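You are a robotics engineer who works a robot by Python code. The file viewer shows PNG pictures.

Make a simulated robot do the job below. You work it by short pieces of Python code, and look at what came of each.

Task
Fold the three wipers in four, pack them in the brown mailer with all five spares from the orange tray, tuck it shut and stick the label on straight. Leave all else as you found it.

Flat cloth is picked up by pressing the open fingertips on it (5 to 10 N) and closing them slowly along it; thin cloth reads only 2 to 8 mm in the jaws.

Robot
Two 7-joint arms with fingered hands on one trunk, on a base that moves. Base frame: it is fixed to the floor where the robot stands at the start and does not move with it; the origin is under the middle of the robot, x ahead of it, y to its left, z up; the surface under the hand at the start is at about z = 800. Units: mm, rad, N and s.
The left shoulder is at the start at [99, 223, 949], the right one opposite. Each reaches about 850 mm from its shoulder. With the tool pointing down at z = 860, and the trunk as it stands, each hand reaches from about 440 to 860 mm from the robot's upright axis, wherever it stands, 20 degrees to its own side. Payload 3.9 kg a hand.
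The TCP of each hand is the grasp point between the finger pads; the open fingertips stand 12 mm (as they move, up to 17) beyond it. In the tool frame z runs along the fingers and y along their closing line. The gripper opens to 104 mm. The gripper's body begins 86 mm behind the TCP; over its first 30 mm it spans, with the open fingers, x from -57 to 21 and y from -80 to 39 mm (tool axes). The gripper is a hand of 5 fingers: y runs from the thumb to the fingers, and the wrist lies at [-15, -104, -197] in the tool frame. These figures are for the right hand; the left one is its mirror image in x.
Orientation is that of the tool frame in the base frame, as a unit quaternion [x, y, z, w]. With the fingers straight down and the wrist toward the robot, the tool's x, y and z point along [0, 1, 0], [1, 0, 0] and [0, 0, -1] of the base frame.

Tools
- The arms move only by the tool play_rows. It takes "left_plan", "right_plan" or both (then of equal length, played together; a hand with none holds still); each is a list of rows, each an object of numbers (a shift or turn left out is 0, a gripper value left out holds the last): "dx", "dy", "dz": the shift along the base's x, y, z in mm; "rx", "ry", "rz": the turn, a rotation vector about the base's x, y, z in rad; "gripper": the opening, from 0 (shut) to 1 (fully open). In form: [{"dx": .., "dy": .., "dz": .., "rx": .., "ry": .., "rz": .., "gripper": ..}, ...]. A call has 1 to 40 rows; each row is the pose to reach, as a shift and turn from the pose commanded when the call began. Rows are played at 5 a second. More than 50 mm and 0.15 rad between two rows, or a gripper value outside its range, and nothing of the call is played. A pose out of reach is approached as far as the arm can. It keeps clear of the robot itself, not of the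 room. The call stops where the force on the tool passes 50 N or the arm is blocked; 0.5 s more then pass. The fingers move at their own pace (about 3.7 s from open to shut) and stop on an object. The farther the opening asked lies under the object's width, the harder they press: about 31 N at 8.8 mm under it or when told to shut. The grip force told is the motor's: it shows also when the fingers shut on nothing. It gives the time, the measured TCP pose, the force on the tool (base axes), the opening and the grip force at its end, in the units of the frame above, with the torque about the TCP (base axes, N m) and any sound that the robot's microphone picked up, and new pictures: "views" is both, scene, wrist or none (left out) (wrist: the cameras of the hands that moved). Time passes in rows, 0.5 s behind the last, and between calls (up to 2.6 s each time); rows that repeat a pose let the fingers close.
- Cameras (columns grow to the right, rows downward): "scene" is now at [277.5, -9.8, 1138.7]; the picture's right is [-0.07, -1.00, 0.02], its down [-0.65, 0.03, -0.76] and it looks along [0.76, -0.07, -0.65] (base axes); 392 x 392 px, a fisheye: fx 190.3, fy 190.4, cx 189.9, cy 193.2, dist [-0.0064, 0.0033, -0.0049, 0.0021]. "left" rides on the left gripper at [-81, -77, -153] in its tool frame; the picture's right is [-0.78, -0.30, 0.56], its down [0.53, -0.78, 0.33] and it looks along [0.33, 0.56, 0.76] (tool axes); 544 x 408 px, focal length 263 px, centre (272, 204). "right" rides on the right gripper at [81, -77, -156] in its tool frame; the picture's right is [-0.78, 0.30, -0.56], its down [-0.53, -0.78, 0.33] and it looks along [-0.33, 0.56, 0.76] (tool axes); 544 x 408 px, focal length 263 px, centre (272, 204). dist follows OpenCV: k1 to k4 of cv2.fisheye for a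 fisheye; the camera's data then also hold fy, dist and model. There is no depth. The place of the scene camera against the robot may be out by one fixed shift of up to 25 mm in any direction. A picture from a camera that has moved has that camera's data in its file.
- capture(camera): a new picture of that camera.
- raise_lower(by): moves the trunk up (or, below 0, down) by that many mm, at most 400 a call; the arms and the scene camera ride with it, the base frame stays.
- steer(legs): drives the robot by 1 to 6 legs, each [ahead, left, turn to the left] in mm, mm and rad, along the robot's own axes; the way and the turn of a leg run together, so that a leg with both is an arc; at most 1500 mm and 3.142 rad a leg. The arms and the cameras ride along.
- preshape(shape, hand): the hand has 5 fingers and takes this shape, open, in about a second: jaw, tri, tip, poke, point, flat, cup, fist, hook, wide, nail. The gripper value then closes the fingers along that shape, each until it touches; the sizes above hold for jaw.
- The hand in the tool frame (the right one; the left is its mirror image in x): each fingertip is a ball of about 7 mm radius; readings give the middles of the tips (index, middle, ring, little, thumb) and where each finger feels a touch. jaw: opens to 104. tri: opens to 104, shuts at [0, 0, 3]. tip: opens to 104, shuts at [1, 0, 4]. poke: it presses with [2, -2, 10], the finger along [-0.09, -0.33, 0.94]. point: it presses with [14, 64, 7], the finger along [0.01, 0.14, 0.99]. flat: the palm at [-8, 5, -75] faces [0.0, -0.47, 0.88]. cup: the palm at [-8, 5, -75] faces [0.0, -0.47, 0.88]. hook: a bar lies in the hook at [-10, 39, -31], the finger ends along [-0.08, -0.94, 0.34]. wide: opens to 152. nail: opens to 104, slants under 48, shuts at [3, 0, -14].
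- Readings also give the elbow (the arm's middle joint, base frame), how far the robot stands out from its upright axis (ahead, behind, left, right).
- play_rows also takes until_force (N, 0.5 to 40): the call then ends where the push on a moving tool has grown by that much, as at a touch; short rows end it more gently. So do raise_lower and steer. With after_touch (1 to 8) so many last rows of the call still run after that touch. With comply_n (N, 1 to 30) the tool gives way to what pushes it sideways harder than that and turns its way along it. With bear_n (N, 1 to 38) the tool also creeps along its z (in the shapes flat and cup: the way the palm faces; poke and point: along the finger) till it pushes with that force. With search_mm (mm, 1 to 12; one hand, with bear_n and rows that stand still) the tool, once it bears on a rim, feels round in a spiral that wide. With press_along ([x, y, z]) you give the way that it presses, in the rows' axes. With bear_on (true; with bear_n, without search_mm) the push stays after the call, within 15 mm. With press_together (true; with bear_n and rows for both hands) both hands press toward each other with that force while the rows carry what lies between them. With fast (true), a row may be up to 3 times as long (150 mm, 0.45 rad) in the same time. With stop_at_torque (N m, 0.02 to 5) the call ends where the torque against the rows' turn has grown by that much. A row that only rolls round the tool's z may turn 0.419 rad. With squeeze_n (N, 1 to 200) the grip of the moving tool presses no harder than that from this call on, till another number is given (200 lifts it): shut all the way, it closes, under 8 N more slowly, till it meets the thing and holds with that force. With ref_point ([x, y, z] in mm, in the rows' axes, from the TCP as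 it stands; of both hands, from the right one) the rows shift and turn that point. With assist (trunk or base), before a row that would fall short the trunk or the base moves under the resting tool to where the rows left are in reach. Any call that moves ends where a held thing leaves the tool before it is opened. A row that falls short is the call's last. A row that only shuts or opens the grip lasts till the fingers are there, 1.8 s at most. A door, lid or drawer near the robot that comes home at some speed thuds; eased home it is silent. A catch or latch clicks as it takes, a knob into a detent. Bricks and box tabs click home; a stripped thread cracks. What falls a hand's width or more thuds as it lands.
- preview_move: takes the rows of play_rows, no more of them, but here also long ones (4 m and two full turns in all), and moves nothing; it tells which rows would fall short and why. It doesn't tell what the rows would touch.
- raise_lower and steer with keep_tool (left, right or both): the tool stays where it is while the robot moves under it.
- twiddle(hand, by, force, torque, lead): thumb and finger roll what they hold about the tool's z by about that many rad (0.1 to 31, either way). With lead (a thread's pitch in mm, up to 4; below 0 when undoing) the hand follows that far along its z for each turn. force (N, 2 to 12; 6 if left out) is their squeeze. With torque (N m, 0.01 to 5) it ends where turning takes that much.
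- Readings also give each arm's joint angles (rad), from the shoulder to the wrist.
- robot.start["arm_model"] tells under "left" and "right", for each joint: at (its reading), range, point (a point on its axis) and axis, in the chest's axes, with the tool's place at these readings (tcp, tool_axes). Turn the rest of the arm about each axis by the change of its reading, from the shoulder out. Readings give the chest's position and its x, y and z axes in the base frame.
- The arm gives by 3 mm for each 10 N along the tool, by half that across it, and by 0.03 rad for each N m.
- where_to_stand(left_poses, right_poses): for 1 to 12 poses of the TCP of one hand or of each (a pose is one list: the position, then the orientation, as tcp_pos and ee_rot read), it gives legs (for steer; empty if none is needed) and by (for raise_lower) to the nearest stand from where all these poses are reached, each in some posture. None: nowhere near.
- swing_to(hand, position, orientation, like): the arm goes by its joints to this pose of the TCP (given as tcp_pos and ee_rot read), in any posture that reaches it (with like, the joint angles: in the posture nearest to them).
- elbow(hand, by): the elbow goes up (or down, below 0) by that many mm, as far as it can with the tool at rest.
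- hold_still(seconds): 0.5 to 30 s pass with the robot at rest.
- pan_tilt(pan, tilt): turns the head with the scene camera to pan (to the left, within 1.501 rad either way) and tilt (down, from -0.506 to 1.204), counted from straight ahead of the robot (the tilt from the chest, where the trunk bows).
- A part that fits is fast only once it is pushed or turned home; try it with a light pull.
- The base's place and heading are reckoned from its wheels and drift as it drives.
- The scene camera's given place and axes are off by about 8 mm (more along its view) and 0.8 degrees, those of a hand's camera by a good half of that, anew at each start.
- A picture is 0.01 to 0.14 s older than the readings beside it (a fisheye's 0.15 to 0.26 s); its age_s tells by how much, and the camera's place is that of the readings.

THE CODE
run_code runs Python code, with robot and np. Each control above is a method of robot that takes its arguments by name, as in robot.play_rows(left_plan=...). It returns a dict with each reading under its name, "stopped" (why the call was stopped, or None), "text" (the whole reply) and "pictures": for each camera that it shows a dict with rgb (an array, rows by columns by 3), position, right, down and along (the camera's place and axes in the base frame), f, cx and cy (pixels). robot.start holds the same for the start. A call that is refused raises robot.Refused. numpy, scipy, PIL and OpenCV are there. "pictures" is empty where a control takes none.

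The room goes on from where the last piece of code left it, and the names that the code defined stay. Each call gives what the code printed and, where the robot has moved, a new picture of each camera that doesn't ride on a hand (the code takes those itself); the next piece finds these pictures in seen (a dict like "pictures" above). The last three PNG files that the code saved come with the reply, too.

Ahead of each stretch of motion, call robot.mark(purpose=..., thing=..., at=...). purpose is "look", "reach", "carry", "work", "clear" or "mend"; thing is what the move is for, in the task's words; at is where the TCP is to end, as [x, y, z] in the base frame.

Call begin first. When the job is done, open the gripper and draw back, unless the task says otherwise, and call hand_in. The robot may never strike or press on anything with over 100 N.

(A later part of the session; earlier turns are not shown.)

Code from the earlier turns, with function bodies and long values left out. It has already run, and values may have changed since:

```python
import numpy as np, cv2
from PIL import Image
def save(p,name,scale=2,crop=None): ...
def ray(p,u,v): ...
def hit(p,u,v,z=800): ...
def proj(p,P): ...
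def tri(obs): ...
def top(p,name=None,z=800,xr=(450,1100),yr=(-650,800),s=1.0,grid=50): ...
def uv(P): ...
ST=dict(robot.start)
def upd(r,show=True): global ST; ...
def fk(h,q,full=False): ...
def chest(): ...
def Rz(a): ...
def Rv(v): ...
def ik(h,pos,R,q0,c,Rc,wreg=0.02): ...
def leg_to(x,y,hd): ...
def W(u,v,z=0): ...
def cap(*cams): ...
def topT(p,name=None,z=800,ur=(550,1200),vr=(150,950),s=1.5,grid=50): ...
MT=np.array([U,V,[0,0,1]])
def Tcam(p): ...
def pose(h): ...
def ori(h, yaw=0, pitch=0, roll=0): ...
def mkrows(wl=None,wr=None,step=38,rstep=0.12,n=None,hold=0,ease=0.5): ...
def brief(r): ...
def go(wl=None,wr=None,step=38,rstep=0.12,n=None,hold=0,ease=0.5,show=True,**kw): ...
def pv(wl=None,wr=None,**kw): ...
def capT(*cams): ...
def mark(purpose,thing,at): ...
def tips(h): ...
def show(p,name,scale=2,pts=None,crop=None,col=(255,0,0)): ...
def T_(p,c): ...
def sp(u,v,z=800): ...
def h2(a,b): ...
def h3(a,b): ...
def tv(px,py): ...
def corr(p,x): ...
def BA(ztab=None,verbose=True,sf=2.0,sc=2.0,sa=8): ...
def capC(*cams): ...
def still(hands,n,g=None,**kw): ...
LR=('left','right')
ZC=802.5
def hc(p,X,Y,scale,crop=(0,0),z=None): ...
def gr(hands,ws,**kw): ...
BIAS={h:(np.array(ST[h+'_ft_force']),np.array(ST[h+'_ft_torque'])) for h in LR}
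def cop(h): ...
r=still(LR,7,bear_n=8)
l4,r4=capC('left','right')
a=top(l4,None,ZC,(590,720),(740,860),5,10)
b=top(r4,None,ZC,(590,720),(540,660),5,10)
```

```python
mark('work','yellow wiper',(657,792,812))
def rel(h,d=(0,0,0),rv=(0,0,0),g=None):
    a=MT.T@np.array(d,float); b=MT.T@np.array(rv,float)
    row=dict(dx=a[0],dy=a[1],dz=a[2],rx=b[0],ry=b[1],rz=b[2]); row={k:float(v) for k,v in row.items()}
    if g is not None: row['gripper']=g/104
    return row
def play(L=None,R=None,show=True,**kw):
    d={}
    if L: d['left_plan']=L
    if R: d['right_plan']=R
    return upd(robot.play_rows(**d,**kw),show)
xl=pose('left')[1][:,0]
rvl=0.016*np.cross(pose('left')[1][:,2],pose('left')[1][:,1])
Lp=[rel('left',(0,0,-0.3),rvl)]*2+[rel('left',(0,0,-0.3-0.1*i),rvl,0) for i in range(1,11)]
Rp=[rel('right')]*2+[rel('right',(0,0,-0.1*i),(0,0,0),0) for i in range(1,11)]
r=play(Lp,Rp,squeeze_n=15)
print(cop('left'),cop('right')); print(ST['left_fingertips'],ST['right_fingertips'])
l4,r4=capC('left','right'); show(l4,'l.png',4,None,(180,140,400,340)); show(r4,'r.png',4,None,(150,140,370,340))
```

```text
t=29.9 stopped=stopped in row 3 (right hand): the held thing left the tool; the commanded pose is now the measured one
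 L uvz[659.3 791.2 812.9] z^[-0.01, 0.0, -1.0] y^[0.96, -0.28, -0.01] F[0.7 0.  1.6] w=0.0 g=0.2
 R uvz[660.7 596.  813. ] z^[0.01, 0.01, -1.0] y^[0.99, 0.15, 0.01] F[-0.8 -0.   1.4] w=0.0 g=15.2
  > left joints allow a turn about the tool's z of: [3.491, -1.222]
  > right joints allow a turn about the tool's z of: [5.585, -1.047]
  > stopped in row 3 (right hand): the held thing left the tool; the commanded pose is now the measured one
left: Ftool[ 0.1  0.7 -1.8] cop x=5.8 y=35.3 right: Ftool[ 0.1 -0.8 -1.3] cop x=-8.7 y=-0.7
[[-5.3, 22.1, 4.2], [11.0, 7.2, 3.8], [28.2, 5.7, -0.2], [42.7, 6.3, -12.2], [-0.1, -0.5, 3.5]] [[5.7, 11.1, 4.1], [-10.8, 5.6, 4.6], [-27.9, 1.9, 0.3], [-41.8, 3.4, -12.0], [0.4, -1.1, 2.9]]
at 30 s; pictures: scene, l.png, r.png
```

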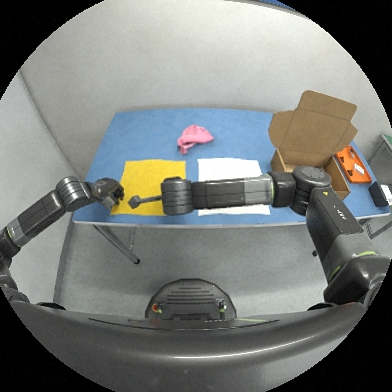

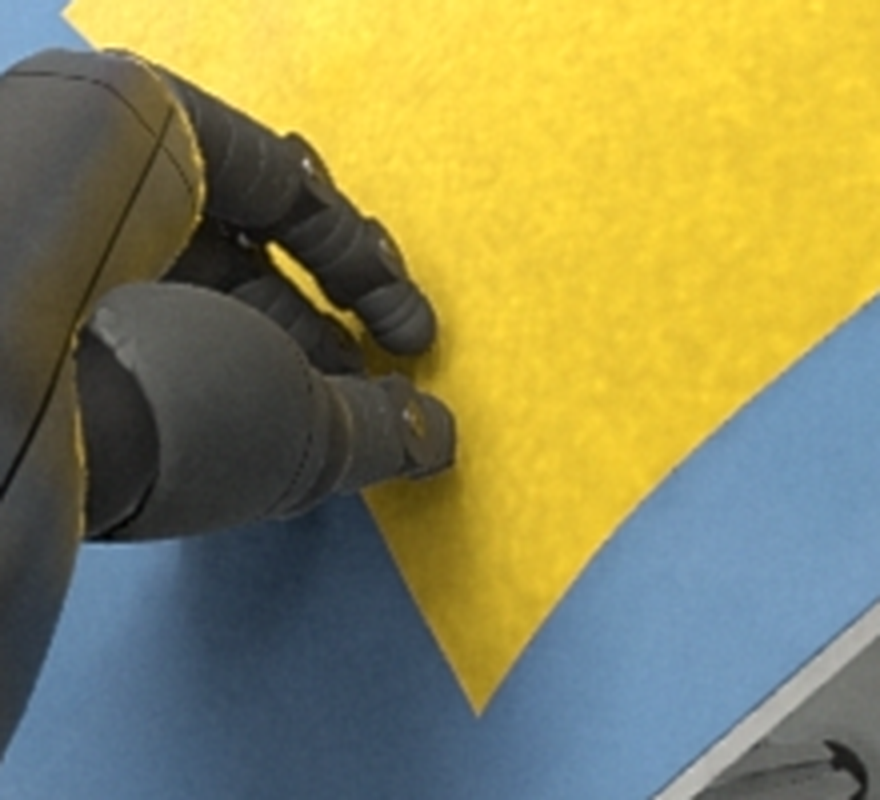

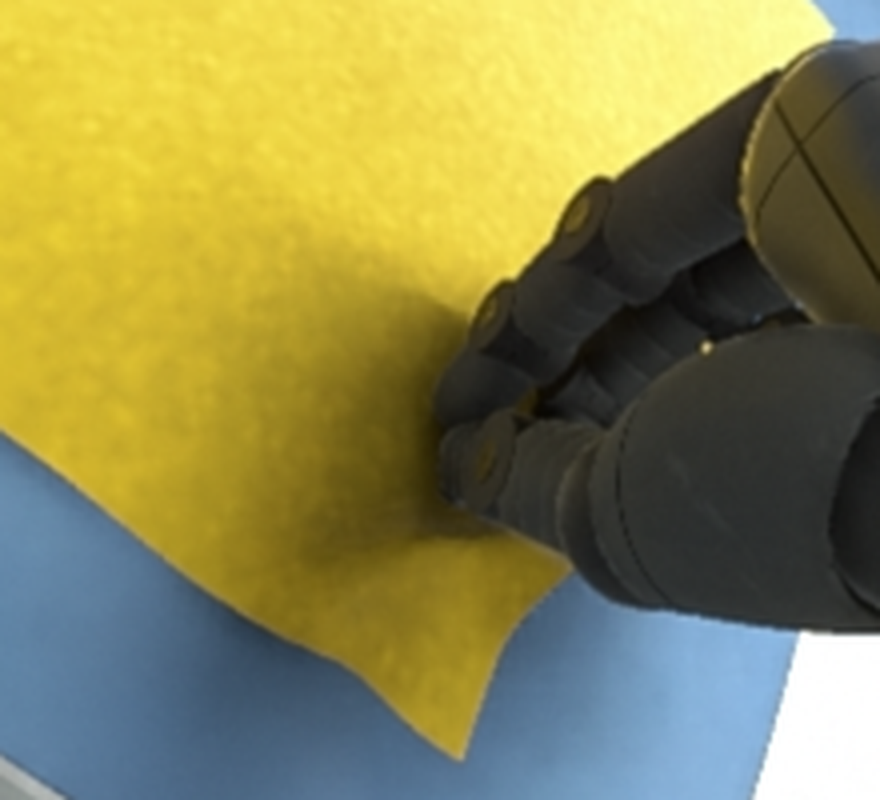

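```python
def capA(c,n=4):
    ps=[capC(c) for _ in range(n)]; p=ps[-1]; p['rgb']=np.mean([q['rgb'].astype(float) for q in ps],0).round().astype(np.uint8); return p
l4=capA('left'); r4=capA('right')
def enh(im,lo=None,hi=None):
    g=im[...,0].astype(np.float32); b=cv2.GaussianBlur(g,(0,0),25); return np.clip(128+(g-b)*5,0,255).astype(np.uint8)
im=show(r4,None,7,None,(190,220,330,350)); Image.fromarray(np.hstack([im,np.dstack([enh(im)]*3)])).save('a.png')
im=top(r4,None,ZC,(590,900),(530,850),3,0); im2=top(l4,None,ZC,(590,900),(530,850),3,0)
Image.fromarray(np.hstack([enh(im2),enh(im)])).save('b.png')
show(r4,'c.png',10,None,(345,55,445,155))
```

```text
at 30 s; pictures: a.png, b.png, c.png
```

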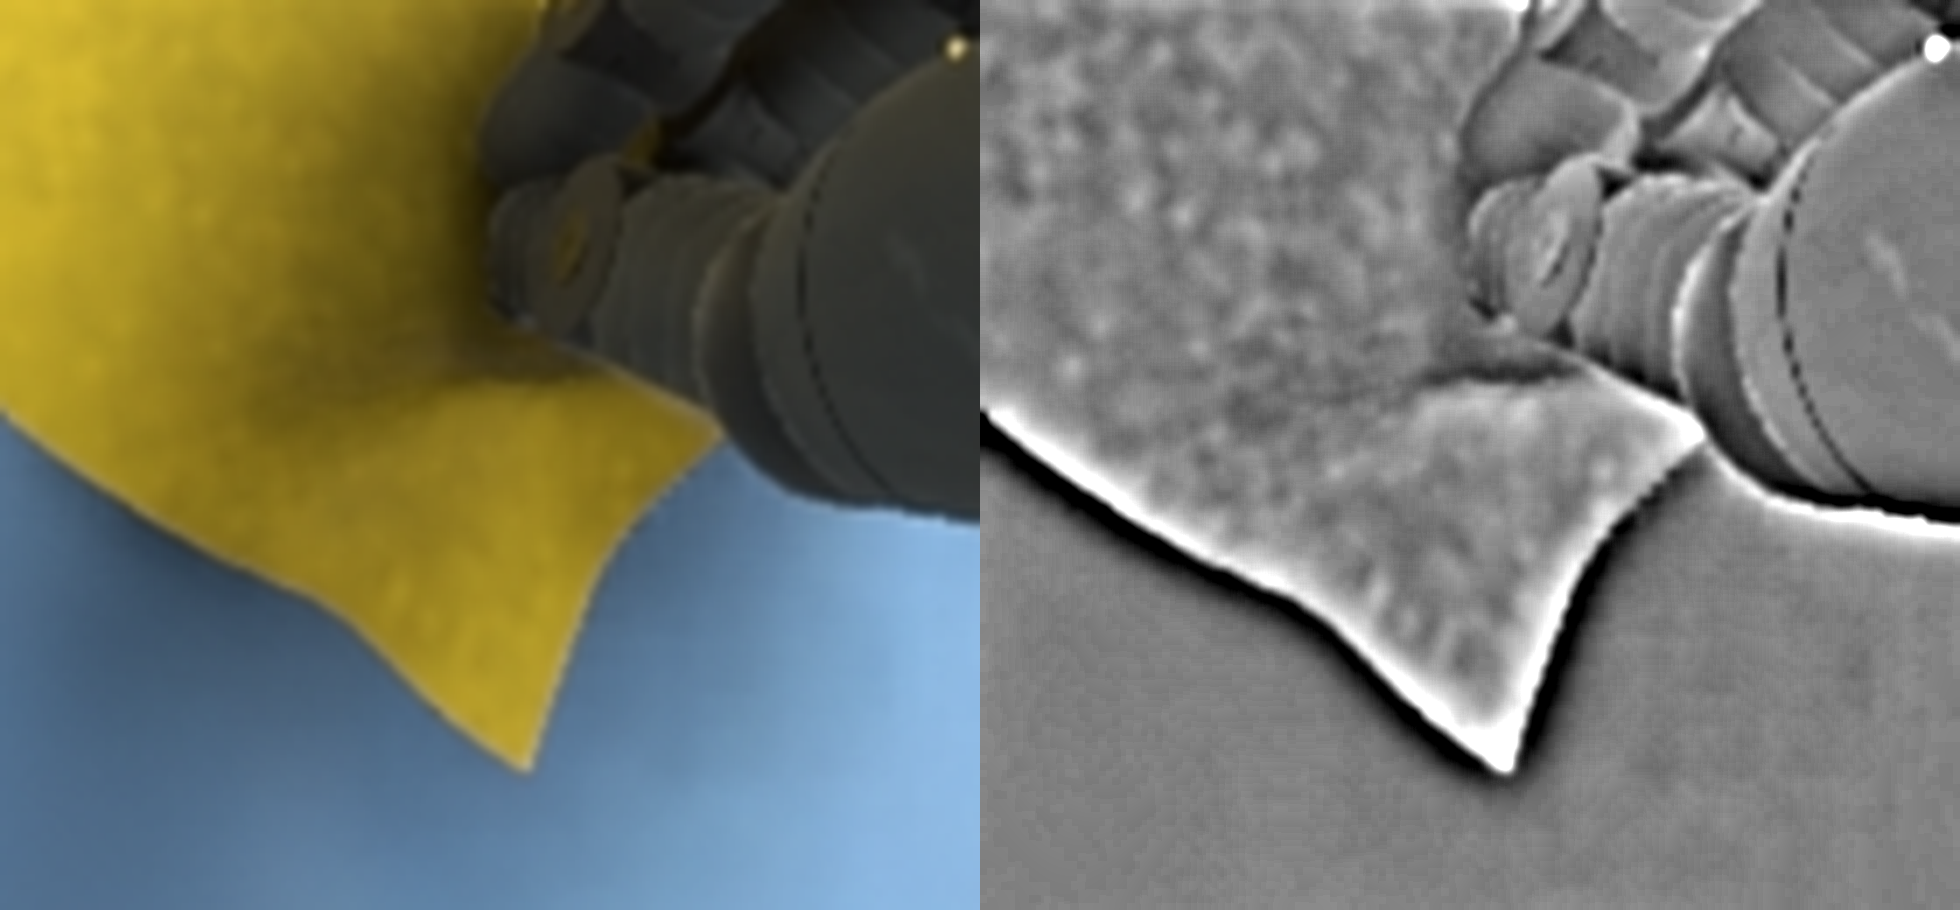

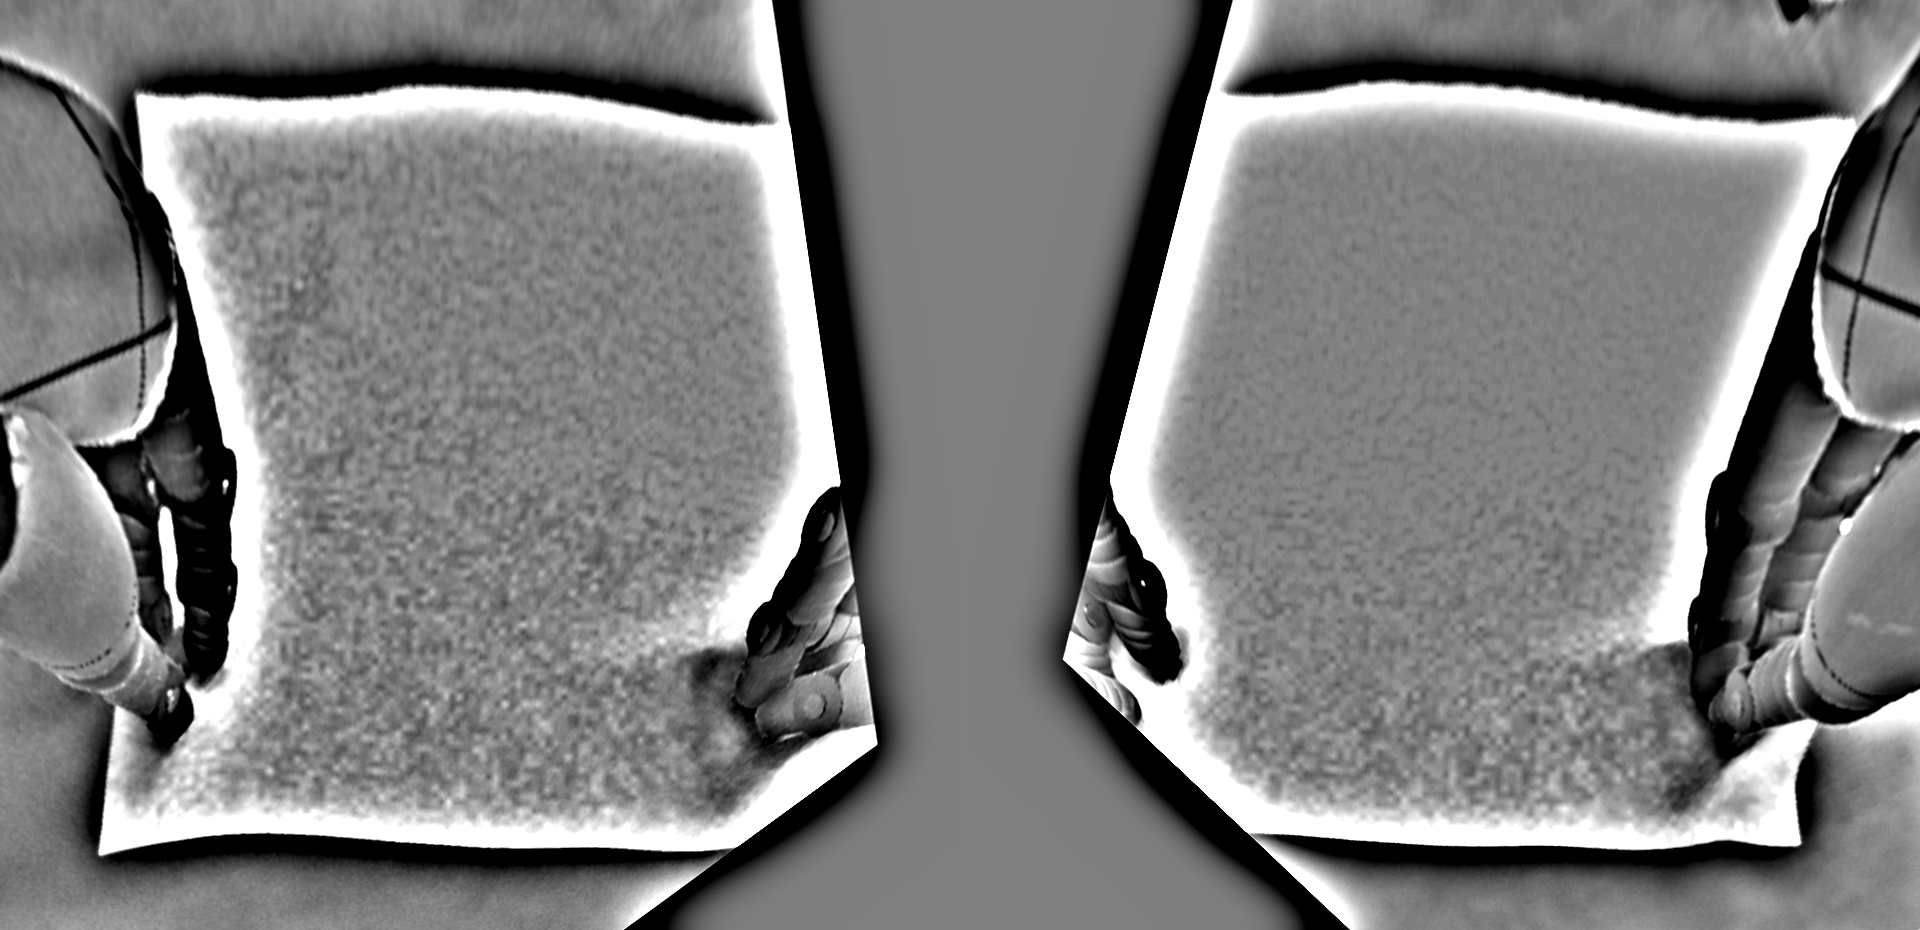

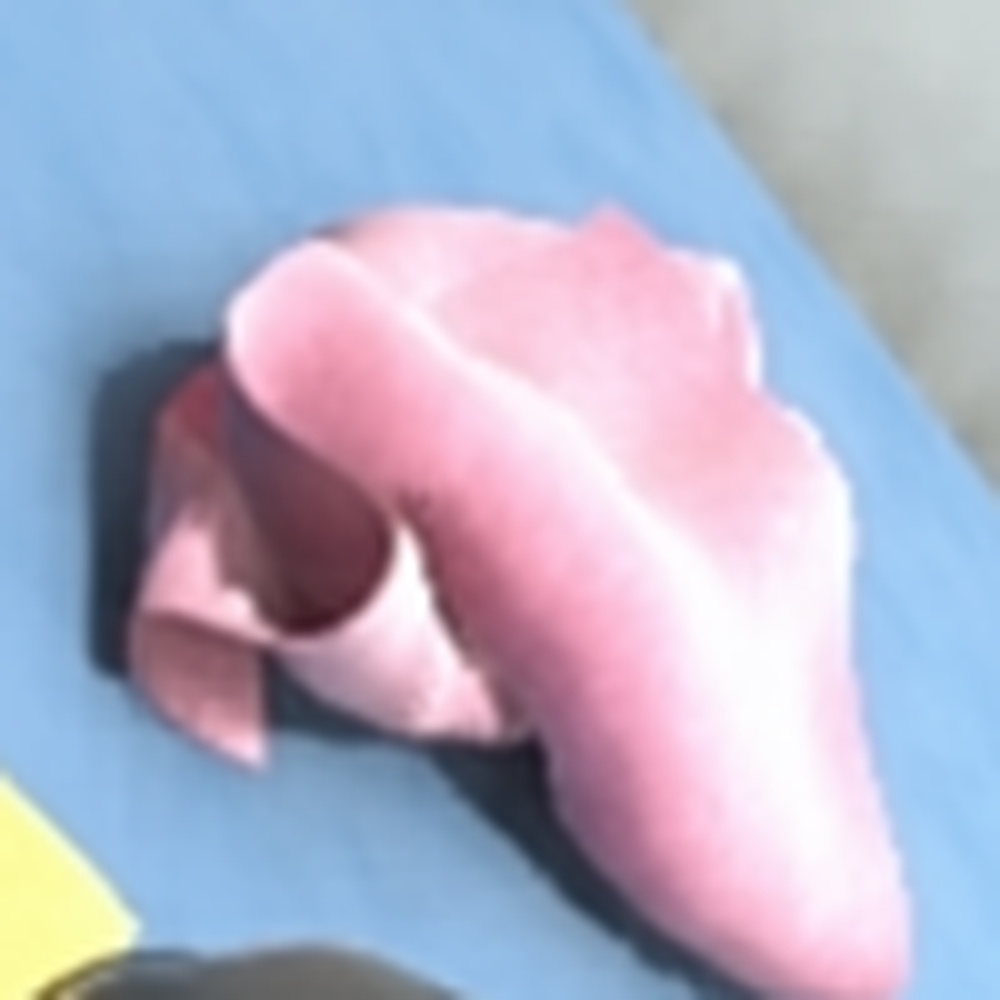

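```python
mark('mend','yellow wiper',(742,782,813))
go([((662,791,828),ori('left',.26),None),((700,787,835),ori('left',.24),92),((742,781,824),ori('left',.22,-0.008),92)],
   [((663,596,828),ori('right',.15),None),((700,590,835),ori('right',.15),92),((737,585,824),ori('right',.16,-0.008),92)],n=12,hold=8,show=True,squeeze_n=200)
BIAS={h:(np.array(ST[h+'_ft_force']),np.array(ST[h+'_ft_torque'])) for h in LR}
l4,r4=capC('left','right')
a=top(l4,None,ZC,(580,900),(530,850),2.5,20); b=top(r4,None,ZC,(580,900),(530,850),2.5,20); Image.fromarray(np.hstack([a,b])).save('a.png')
print(ST['left_fingertips'],ST['right_fingertips'])
```

```text
t=34.1 stopped=None
 L uvz[741.6 781.2 822.7] z^[-0.01, 0.0, -1.0] y^[0.97, -0.22, -0.01] F[ 0.4  0.7 -0.1] w=93.8 g=0.1
 R uvz[738.  585.1 822.9] z^[-0.0, 0.0, -1.0] y^[0.99, 0.16, -0.0] F[0.1 0.1 0. ] w=94.2 g=0.0
  > left_mean force: [0.42, 0.55, 0.0]
  > right_mean force: [0.11, 0.1, 0.0]
  > left joints allow a turn about the tool's z of: [3.142, -1.396]
  > right joints allow a turn about the tool's z of: [1.745, -0.873]
[[-6.1, 53.2, 4.0], [10.8, 53.2, 4.1], [27.6, 53.2, 0.7], [42.8, 52.4, -16.5], [0.7, -53.2, 2.9]] [[5.7, 49.1, 5.9], [-10.2, 52.6, 3.9], [-26.6, 53.5, -0.9], [-41.5, 50.6, -16.0], [0.0, -54.8, 3.5]]
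at 34 s; pictures: scene, a.png
```

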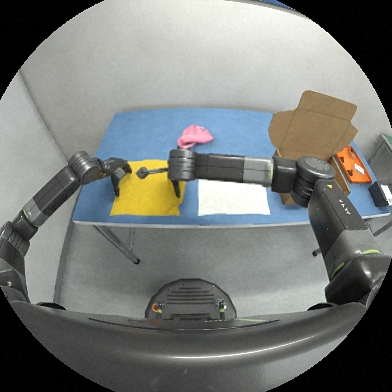

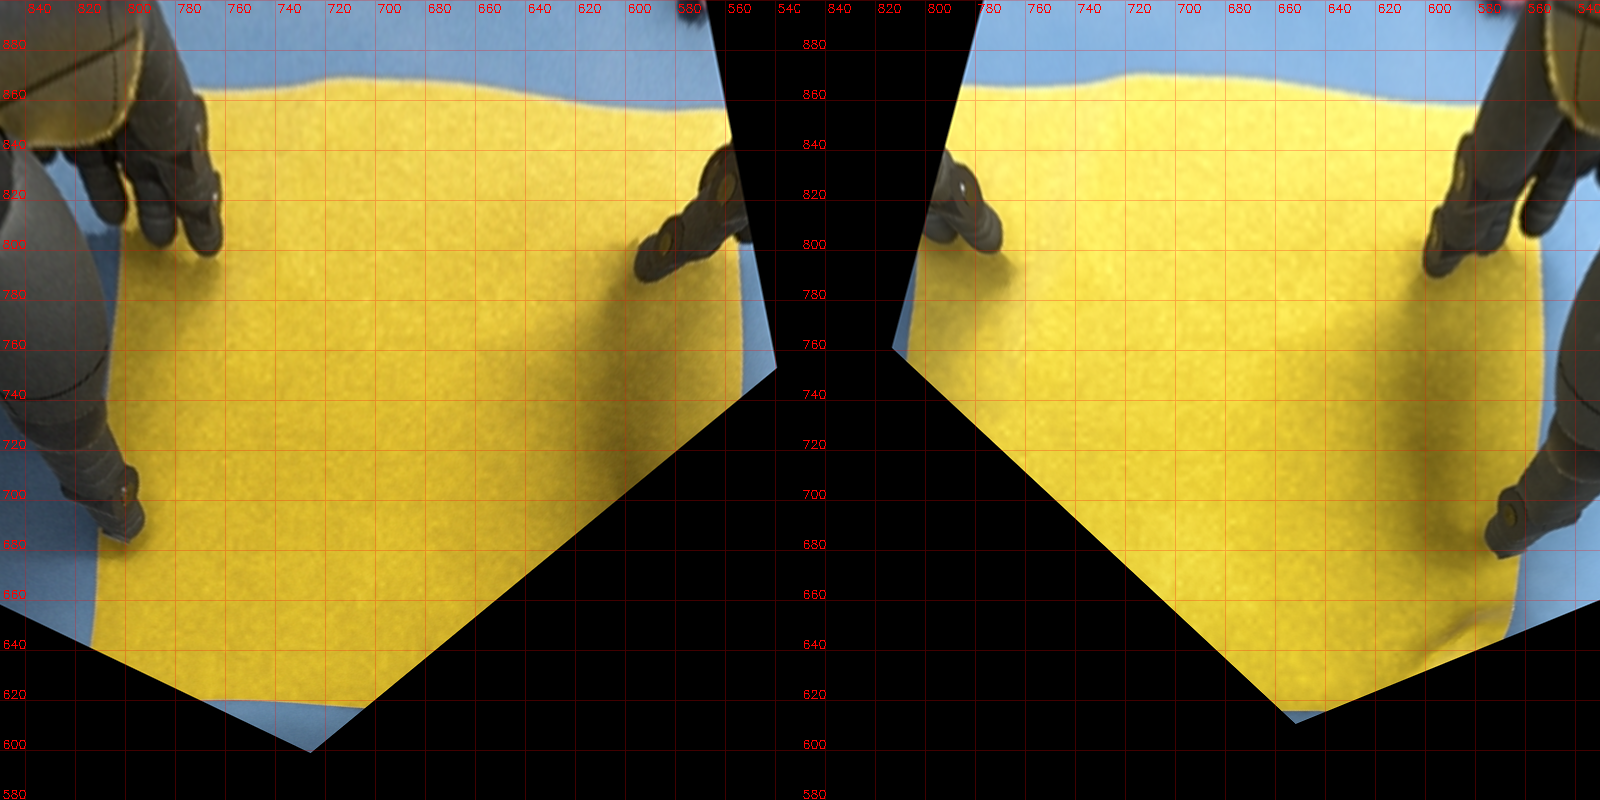

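```python
mark('work','yellow wiper',(742,781,812))
go([((741.6,781,817),None)],[((735,587,817),None)],n=2,show=False)
r=still(LR,6,bear_n=8)
print(cop('left'),cop('right')); print(ST['left_fingertips'],ST['right_fingertips'])
r=play([rel('left',(0,0,-0.05*i),g=0) for i in range(1,11)],[rel('right',(0,0,-0.05*i),g=0) for i in range(1,11)])
print(cop('left'),cop('right')); print(ST['left_fingertips'],ST['right_fingertips'])
l4,r4=capC('left','right'); show(l4,'l.png',2); show(r4,'r.png',2)
```

```text
t=36.7 stopped=None
 L uvz[742.9 780.8 811.2] z^[0.01, -0.0, -1.0] y^[0.98, -0.22, 0.01] F[-1.1  1.6  7.2] w=89.2 g=0.1
 R uvz[736.4 587.9 812.7] z^[0.01, 0.0, -1.0] y^[0.99, 0.16, 0.01] F[ 2.4 -0.1  9.1] w=92.0 g=2.5
  > left_mean force: [-0.42, 1.13, 4.76]
  > right_mean force: [0.16, -0.39, 5.58]
  > left joints allow a turn about the tool's z of: [3.142, -1.396]
  > right joints allow a turn about the tool's z of: [1.571, -0.873]
left: Ftool[ 0.6 -1.6 -7.3] cop x=15.2 y=46.1 right: Ftool[-0.6  2.3 -9.1] cop x=0.8 y=-7.3
[[-6.1, 53.2, 4.0], [10.9, 53.1, 2.7], [27.6, 53.2, 0.7], [42.8, 52.4, -16.5], [-0.5, -54.2, 1.2]] [[4.7, 50.1, 5.6], [-10.1, 52.6, 4.5], [-27.7, 48.3, 0.4], [-42.2, 48.3, -15.4], [0.1, -48.0, 3.8]]
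t=38.3 stopped=stopped in row 1 (right hand): the held thing left the tool; the commanded pose is now the measured one
 L uvz[743.9 780.3 812.1] z^[0.0, -0.0, -1.0] y^[0.98, -0.22, 0.0] F[-1.6  0.7  2.2] w=66.5 g=0.1
 R uvz[737.  589.2 812.2] z^[0.01, 0.01, -1.0] y^[0.99, 0.16, 0.01] F[0.7 0.8 3.7] w=16.2 g=31.1
  > right_touch: [[9.8, 18.4, 10.2], -, -, -, -]
  > left joints allow a turn about the tool's z of: [3.142, -1.396]
  > right joints allow a turn about the tool's z of: [1.571, -0.873]
  > stopped in row 1 (right hand): the held thing left the tool; the commanded pose is now the measured one
left: Ftool[-0.5 -2.  -2.3] cop x=14.5 y=-18.4 right: Ftool[ 0.6  0.8 -3.7] cop x=-10.1 y=19.3
[[-6.5, 33.8, 4.6], [11.8, 51.5, 3.5], [27.1, 29.0, -0.1], [43.1, 16.6, -12.7], [0.2, -39.5, 3.1]] [[5.8, 17.6, 3.2], [-10.7, 12.2, 1.1], [-26.8, 13.0, -0.1], [-43.2, 15.0, -12.3], [4.2, 9.4, -6.9]]
at 39 s; pictures: scene, l.png, r.png
```

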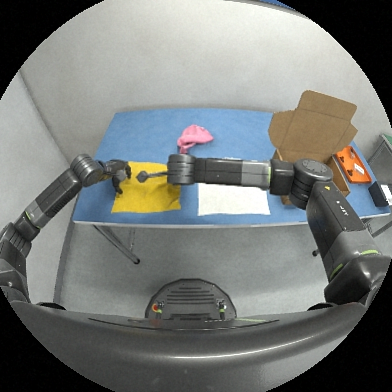

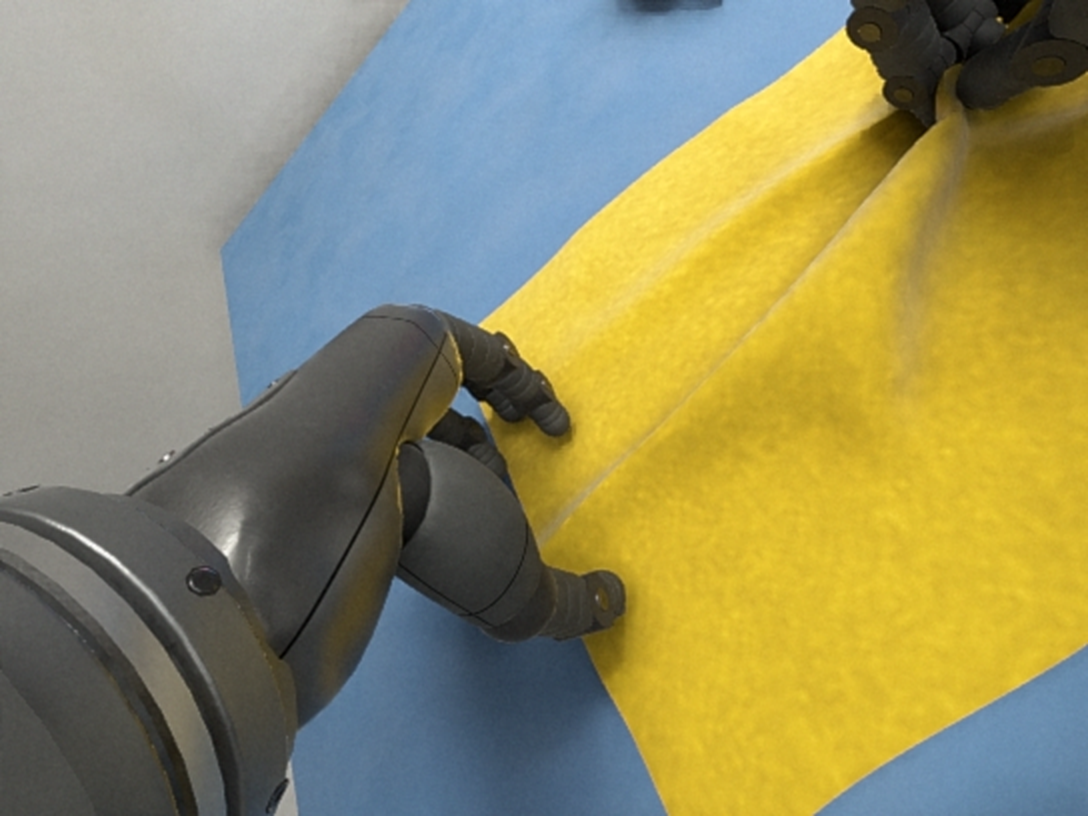

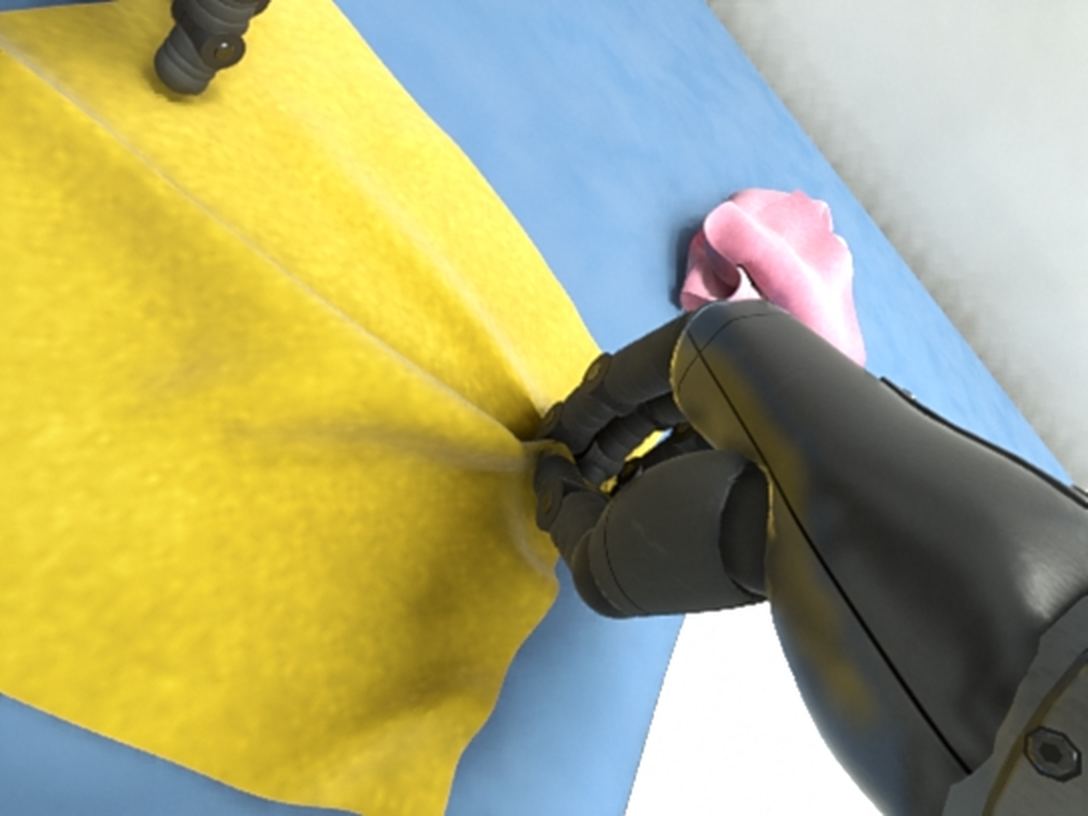

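```python
r=play([rel('left',(0,0,-1.2))]*2+[rel('left',(0,0,-1.2-0.05*i),g=0) for i in range(1,12)])
print(cop('left'),cop('right')); print(ST['left_fingertips'],ST['right_fingertips'])
l4,r4=capC('left','right'); show(l4,'l.png',2); show(r4,'r.png',2)
```

```text
t=44.0 stopped=None
 L uvz[744.4 780.1 810.9] z^[0.01, -0.0, -1.0] y^[0.98, -0.22, 0.01] F[ 1.1 -0.2  2.4] w=0.0 g=30.9
 R uvz[737.5 589.5 813.1] z^[0.01, 0.01, -1.0] y^[0.99, 0.16, 0.01] F[1.5 1.2 4.7] w=7.8 g=31.0
  > right_touch: [[5.3, 19.4, 11.4], -, -, -, -]
  > left joints allow a turn about the tool's z of: [3.142, -1.396]
left: Ftool[-0.7  1.  -2.5] cop x=23.3 y=35.1 right: Ftool[ 0.8  1.7 -4.7] cop x=-4.1 y=6.5
[[-5.2, -5.2, 0.4], [11.0, 20.0, 2.9], [28.4, 4.1, 0.2], [43.4, 6.7, -10.6], [5.2, 13.1, -2.1]] [[1.8, 17.7, 4.0], [-12.0, 9.5, 3.1], [-26.9, 5.6, 0.9], [-42.6, 7.6, -12.3], [0.9, 8.9, -5.3]]
at 44 s; pictures: scene, l.png, r.png
```

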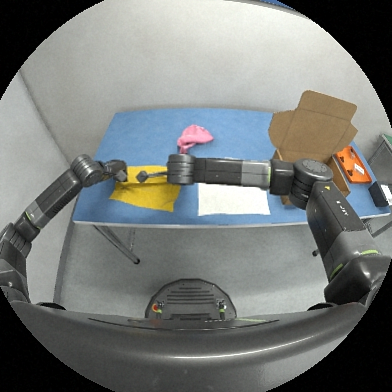

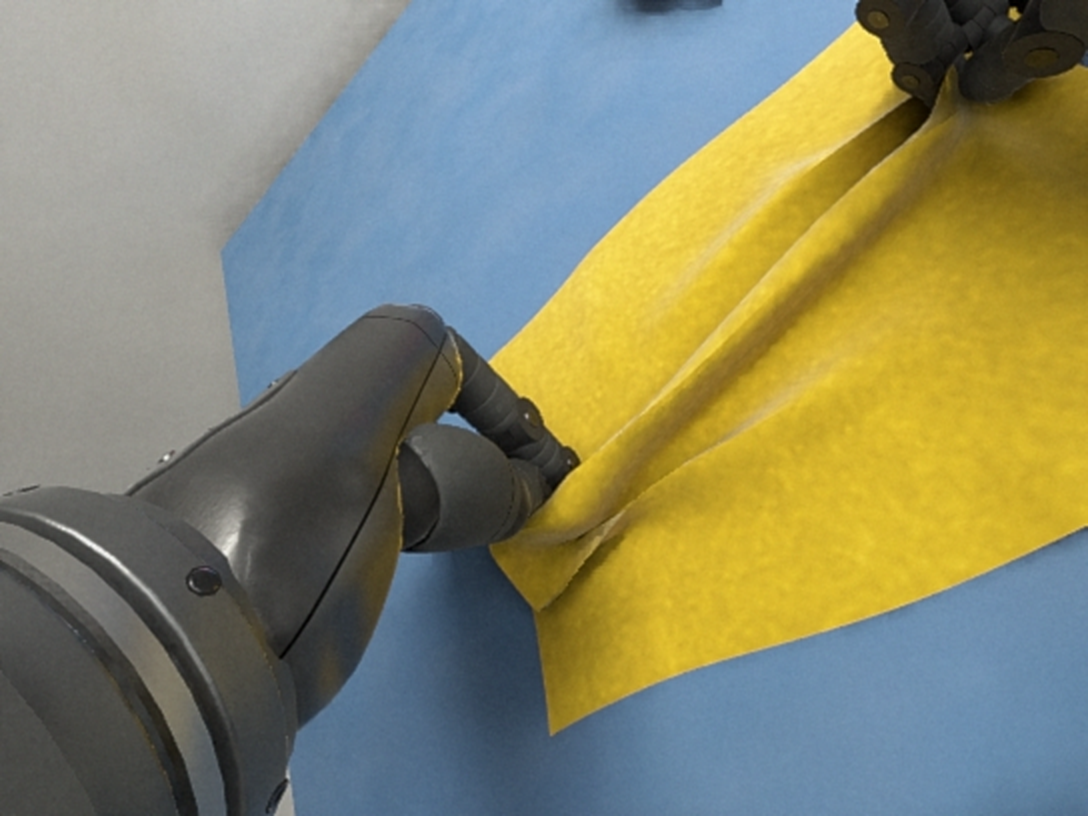

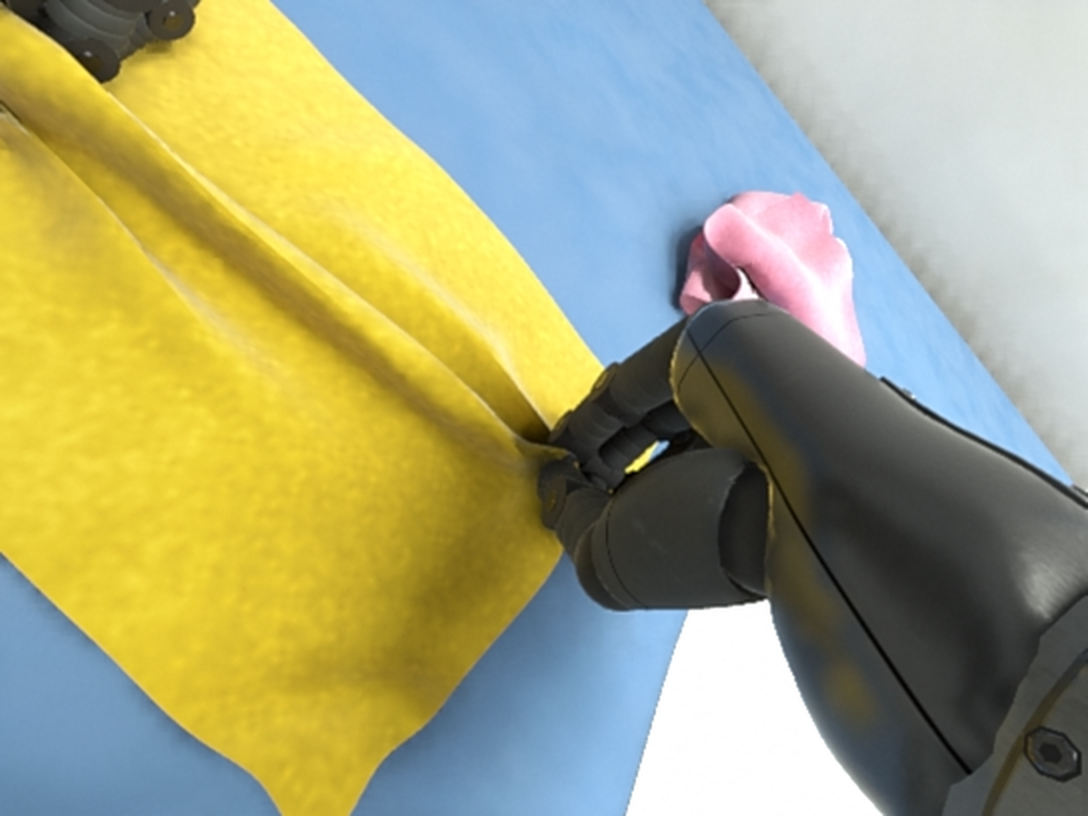

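```python
mark('work','yellow wiper',(744,780,850))
r=play([rel('left',(0,0,z)) for z in (4,10,18,26,34,40)],[rel('right',(0,0,z)) for z in (4,10,18,26,34,40)])
print(ST['left_fingertips'],ST['right_fingertips'])
l4,r4=capC('left','right'); show(l4,'l.png',2); show(r4,'r.png',2)
```

```text
t=45.7 stopped=None
 L uvz[743.5 780.2 849.4] z^[0.0, -0.0, -1.0] y^[0.98, -0.22, 0.0] F[-0.3 -0.  -0.4] w=0.0 g=22.5
 R uvz[736.6 588.7 851.2] z^[0.01, 0.01, -1.0] y^[0.99, 0.16, 0.01] F[ 0.2  0.  -0.1] w=7.5 g=31.0
  > left joints allow a turn about the tool's z of: [3.316, -2.443]
  > right joints allow a turn about the tool's z of: [1.92, -0.873]
[[-5.2, -5.2, 0.4], [11.0, 20.0, 2.9], [28.4, 4.1, 0.2], [43.4, 6.7, -10.6], [5.2, 13.1, -2.1]] [[1.8, 17.7, 4.0], [-12.0, 9.5, 3.1], [-26.9, 5.6, 0.9], [-42.6, 7.6, -12.3], [0.9, 8.9, -5.3]]
at 46 s; pictures: scene, l.png, r.png
```

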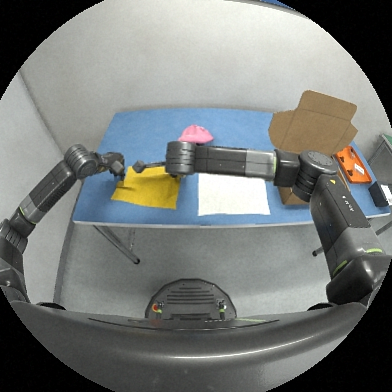

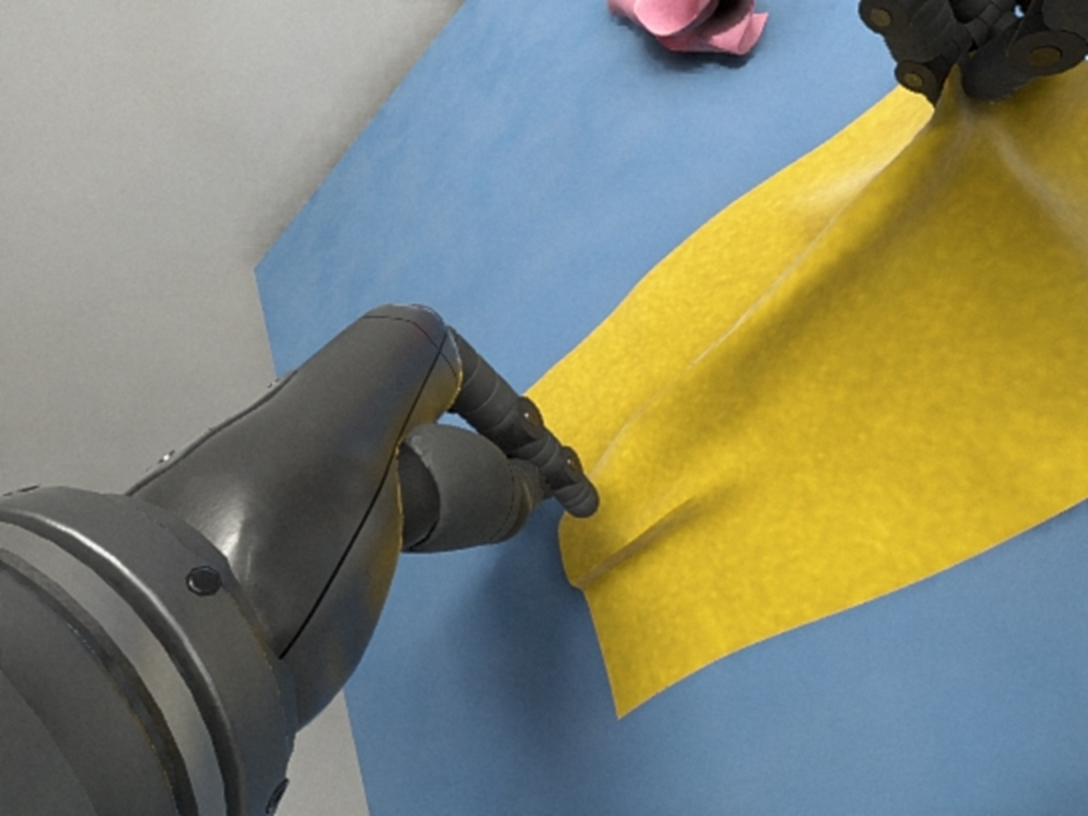

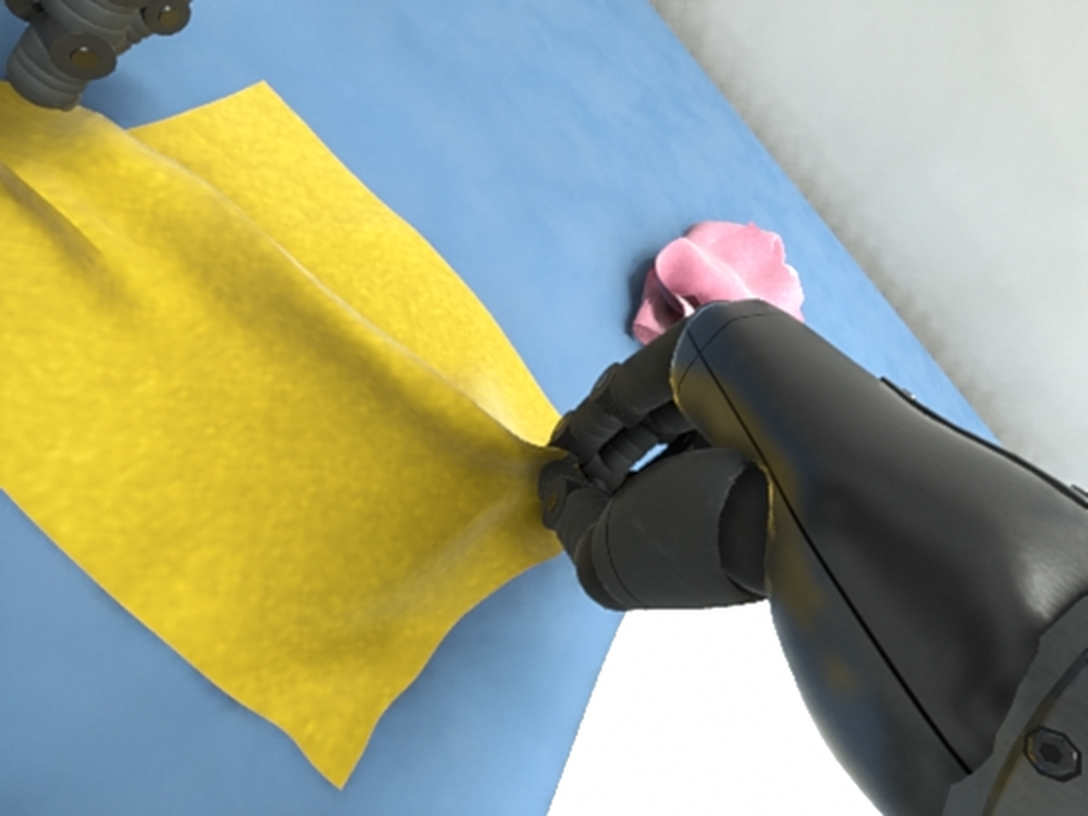

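```python
def hitv(p,X,Y,v,scale=2,ax=1):
    d=ray(p,X/scale-.5,Y/scale-.5); o=p['position']; return o+d*(v-o[ax])/d[ax]
for X,Y in[(618,717),(582,588),(567,570),(559,535),(565,510)]: print(hitv(l4,X,Y,808))
print(hc(l4,618,717,2),hc(r4,263,80,2),hc(r4,342,789,2))
def curve_match(pa,A,pb,B,scale=2):
    B=np.array(B,float); Bd=np.concatenate([np.linspace(B[i],B[i+1],40) for i in range(len(B)-1)])
    for a in A:
        best=min((tri([(pa,a[0]/scale-.5,a[1]/scale-.5),(pb,b[0]/scale-.5,b[1]/scale-.5)]) for b in Bd),key=lambda t:t[1][0])
        print(a,best[0],round(best[1][0],1))
curve_match(l4,[(600,468),(640,415),(690,365),(780,280),(860,195),(930,120)],r4,[(75,103),(130,130),(205,185),(300,270),(400,345),(480,408),(530,443)])
print(tips('right'))
```

```text
[673.1 808.  845. ]
[724.1 808.  817.5]
[732.7 808.  821.6]
[753.9 808.  809.4]
[775.5 808.  784.7]
[680.6 829.2 802.5] [838.2 787.2 802.5] [639.8 583.6 802.5]
(600, 468) [741.8 763.3 849. ] 0.0
(640, 415) [750.5 739.4 842.7] 0.0
(690, 365) [789.8 709.7 780.5] 0.2
(780, 280) [735.8 676.8 867.6] 0.1
(860, 195) [735.5 646.  871.6] 0.2
(930, 120) [733.6 623.7 877.6] 0.2
[[753.9 593.4 847.4]
 [748.  578.4 848.1]
 [746.5 563.1 850.2]
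 [750.9 547.8 863.3]
 [745.2 591.  856.6]]
at 46 s; pictures: none, as the robot has not moved
```

```python
s4=capA('scene')
for z in (825,835,845): print(z,[hc(l4,X,Y,2,z=z)[:2] for X,Y in[(559,535),(600,468),(640,415),(690,365)]],[hc(r4,X,Y,2,z=z)[:2] for X,Y in[(75,103),(130,130),(205,185)]])
show(s4,'a.png',10,np.array([hc(l4,X,Y,2,z=z) for X,Y in[(559,535),(640,415)] for z in (815,835,855)]),(95,140,195,220))
show(l4,'b.png',6,None,(240,190,380,370))
```

```text
825 [array([745.6, 801.5]), array([755.9, 769.2]), array([761.4, 741.3]), array([762.3, 712. ])] [array([753.1, 787.5]), array([758.8, 773.8]), array([761.8, 747.9])]
835 [array([740.3, 797.4]), array([750. , 766.7]), array([755.2, 740.2]), array([756.1, 712.5])] [array([747.2, 780.1]), array([752.7, 767.2]), array([755.5, 742.7])]
845 [array([734.9, 793.2]), array([744.1, 764.3]), array([749.1, 739.2]), array([749.9, 713. ])] [array([741.4, 772.8]), array([746.5, 760.6]), array([749.1, 737.6])]
at 46 s; pictures: a.png, b.png
```

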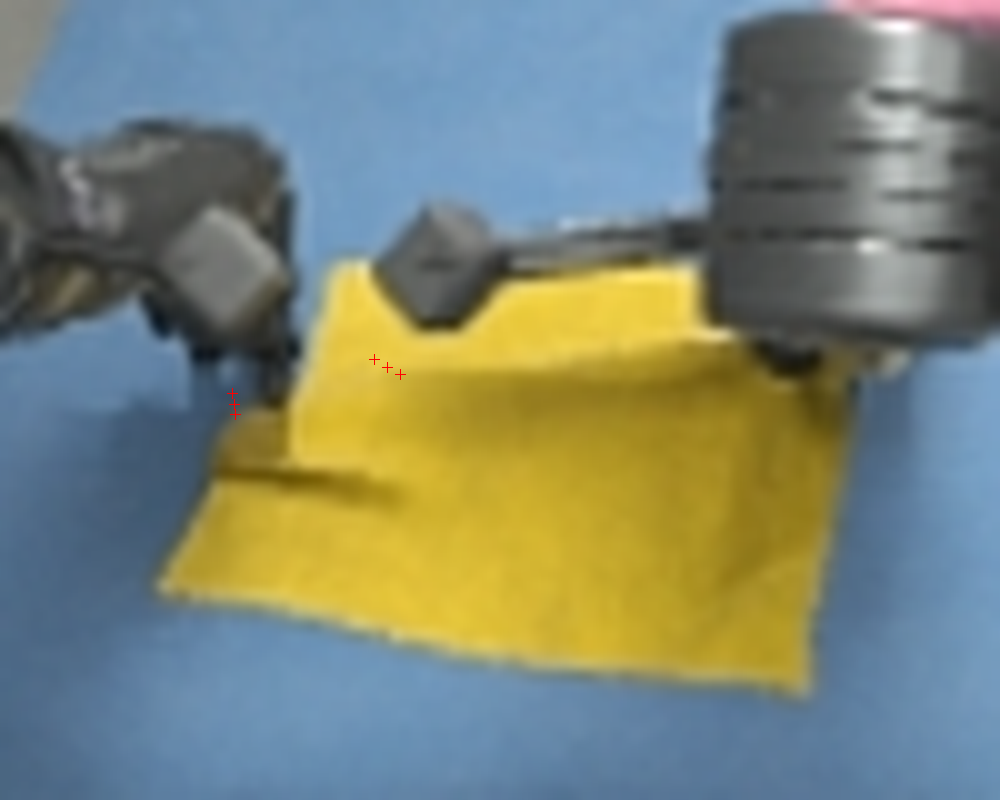

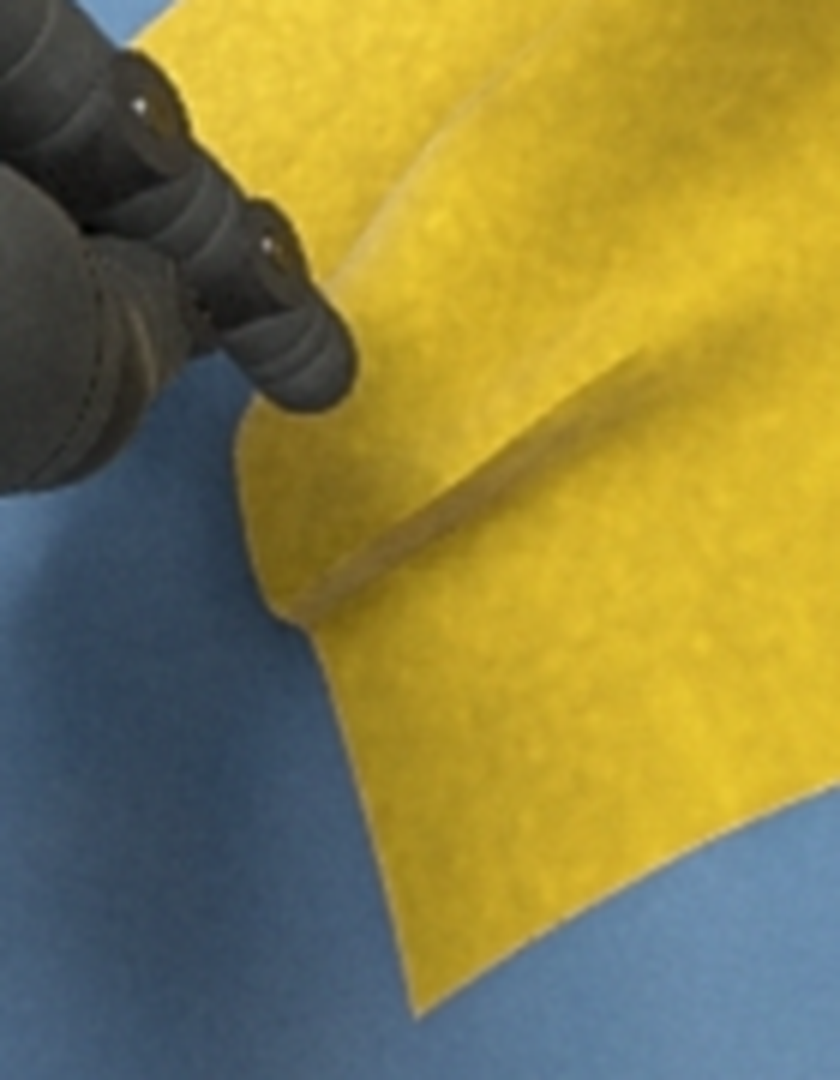

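```python
mark('mend','yellow wiper',(752,775,820))
go([((746,779,866),None,56)],n=3,hold=7,show=False)
go([((752,775,819),ori('left',.22),56)],n=5,hold=1,show=False)
l5=capC('left'); show(l5,'a.png',4,None,(200,160,420,380))
r=play([rel('left',g=0)]*2)
print(ST['left_fingertips'],ST['right_fingertips'])
l4,r4=capC('left','right'); show(l4,'l.png',2); show(r4,'r.png',2)
```

```text
t=52.4 stopped=None
 L uvz[751.7 774.9 819.6] z^[0.0, -0.0, -1.0] y^[0.98, -0.22, 0.0] F[0.  0.4 0.3] w=0.0 g=31.1
 R uvz[736.4 588.8 851. ] z^[0.01, 0.01, -1.0] y^[0.99, 0.16, 0.01] F[ 0.2  0.3 -0.2] w=7.5 g=31.1
  > left_mean force: [-0.08, 0.49, 0.04]
  > right_mean force: [0.14, 0.08, -0.15]
  > left joints allow a turn about the tool's z of: [3.142, -1.396]
[[-6.8, 4.8, 5.2], [11.7, -0.8, 4.5], [28.2, 0.5, 0.9], [42.5, 0.4, -12.0], [-1.7, -6.1, 3.0]] [[1.8, 17.7, 4.0], [-12.0, 9.5, 3.1], [-26.9, 5.6, 0.9], [-42.6, 7.6, -12.3], [0.9, 8.9, -5.3]]
at 52 s; pictures: scene, a.png, l.png, r.png
```

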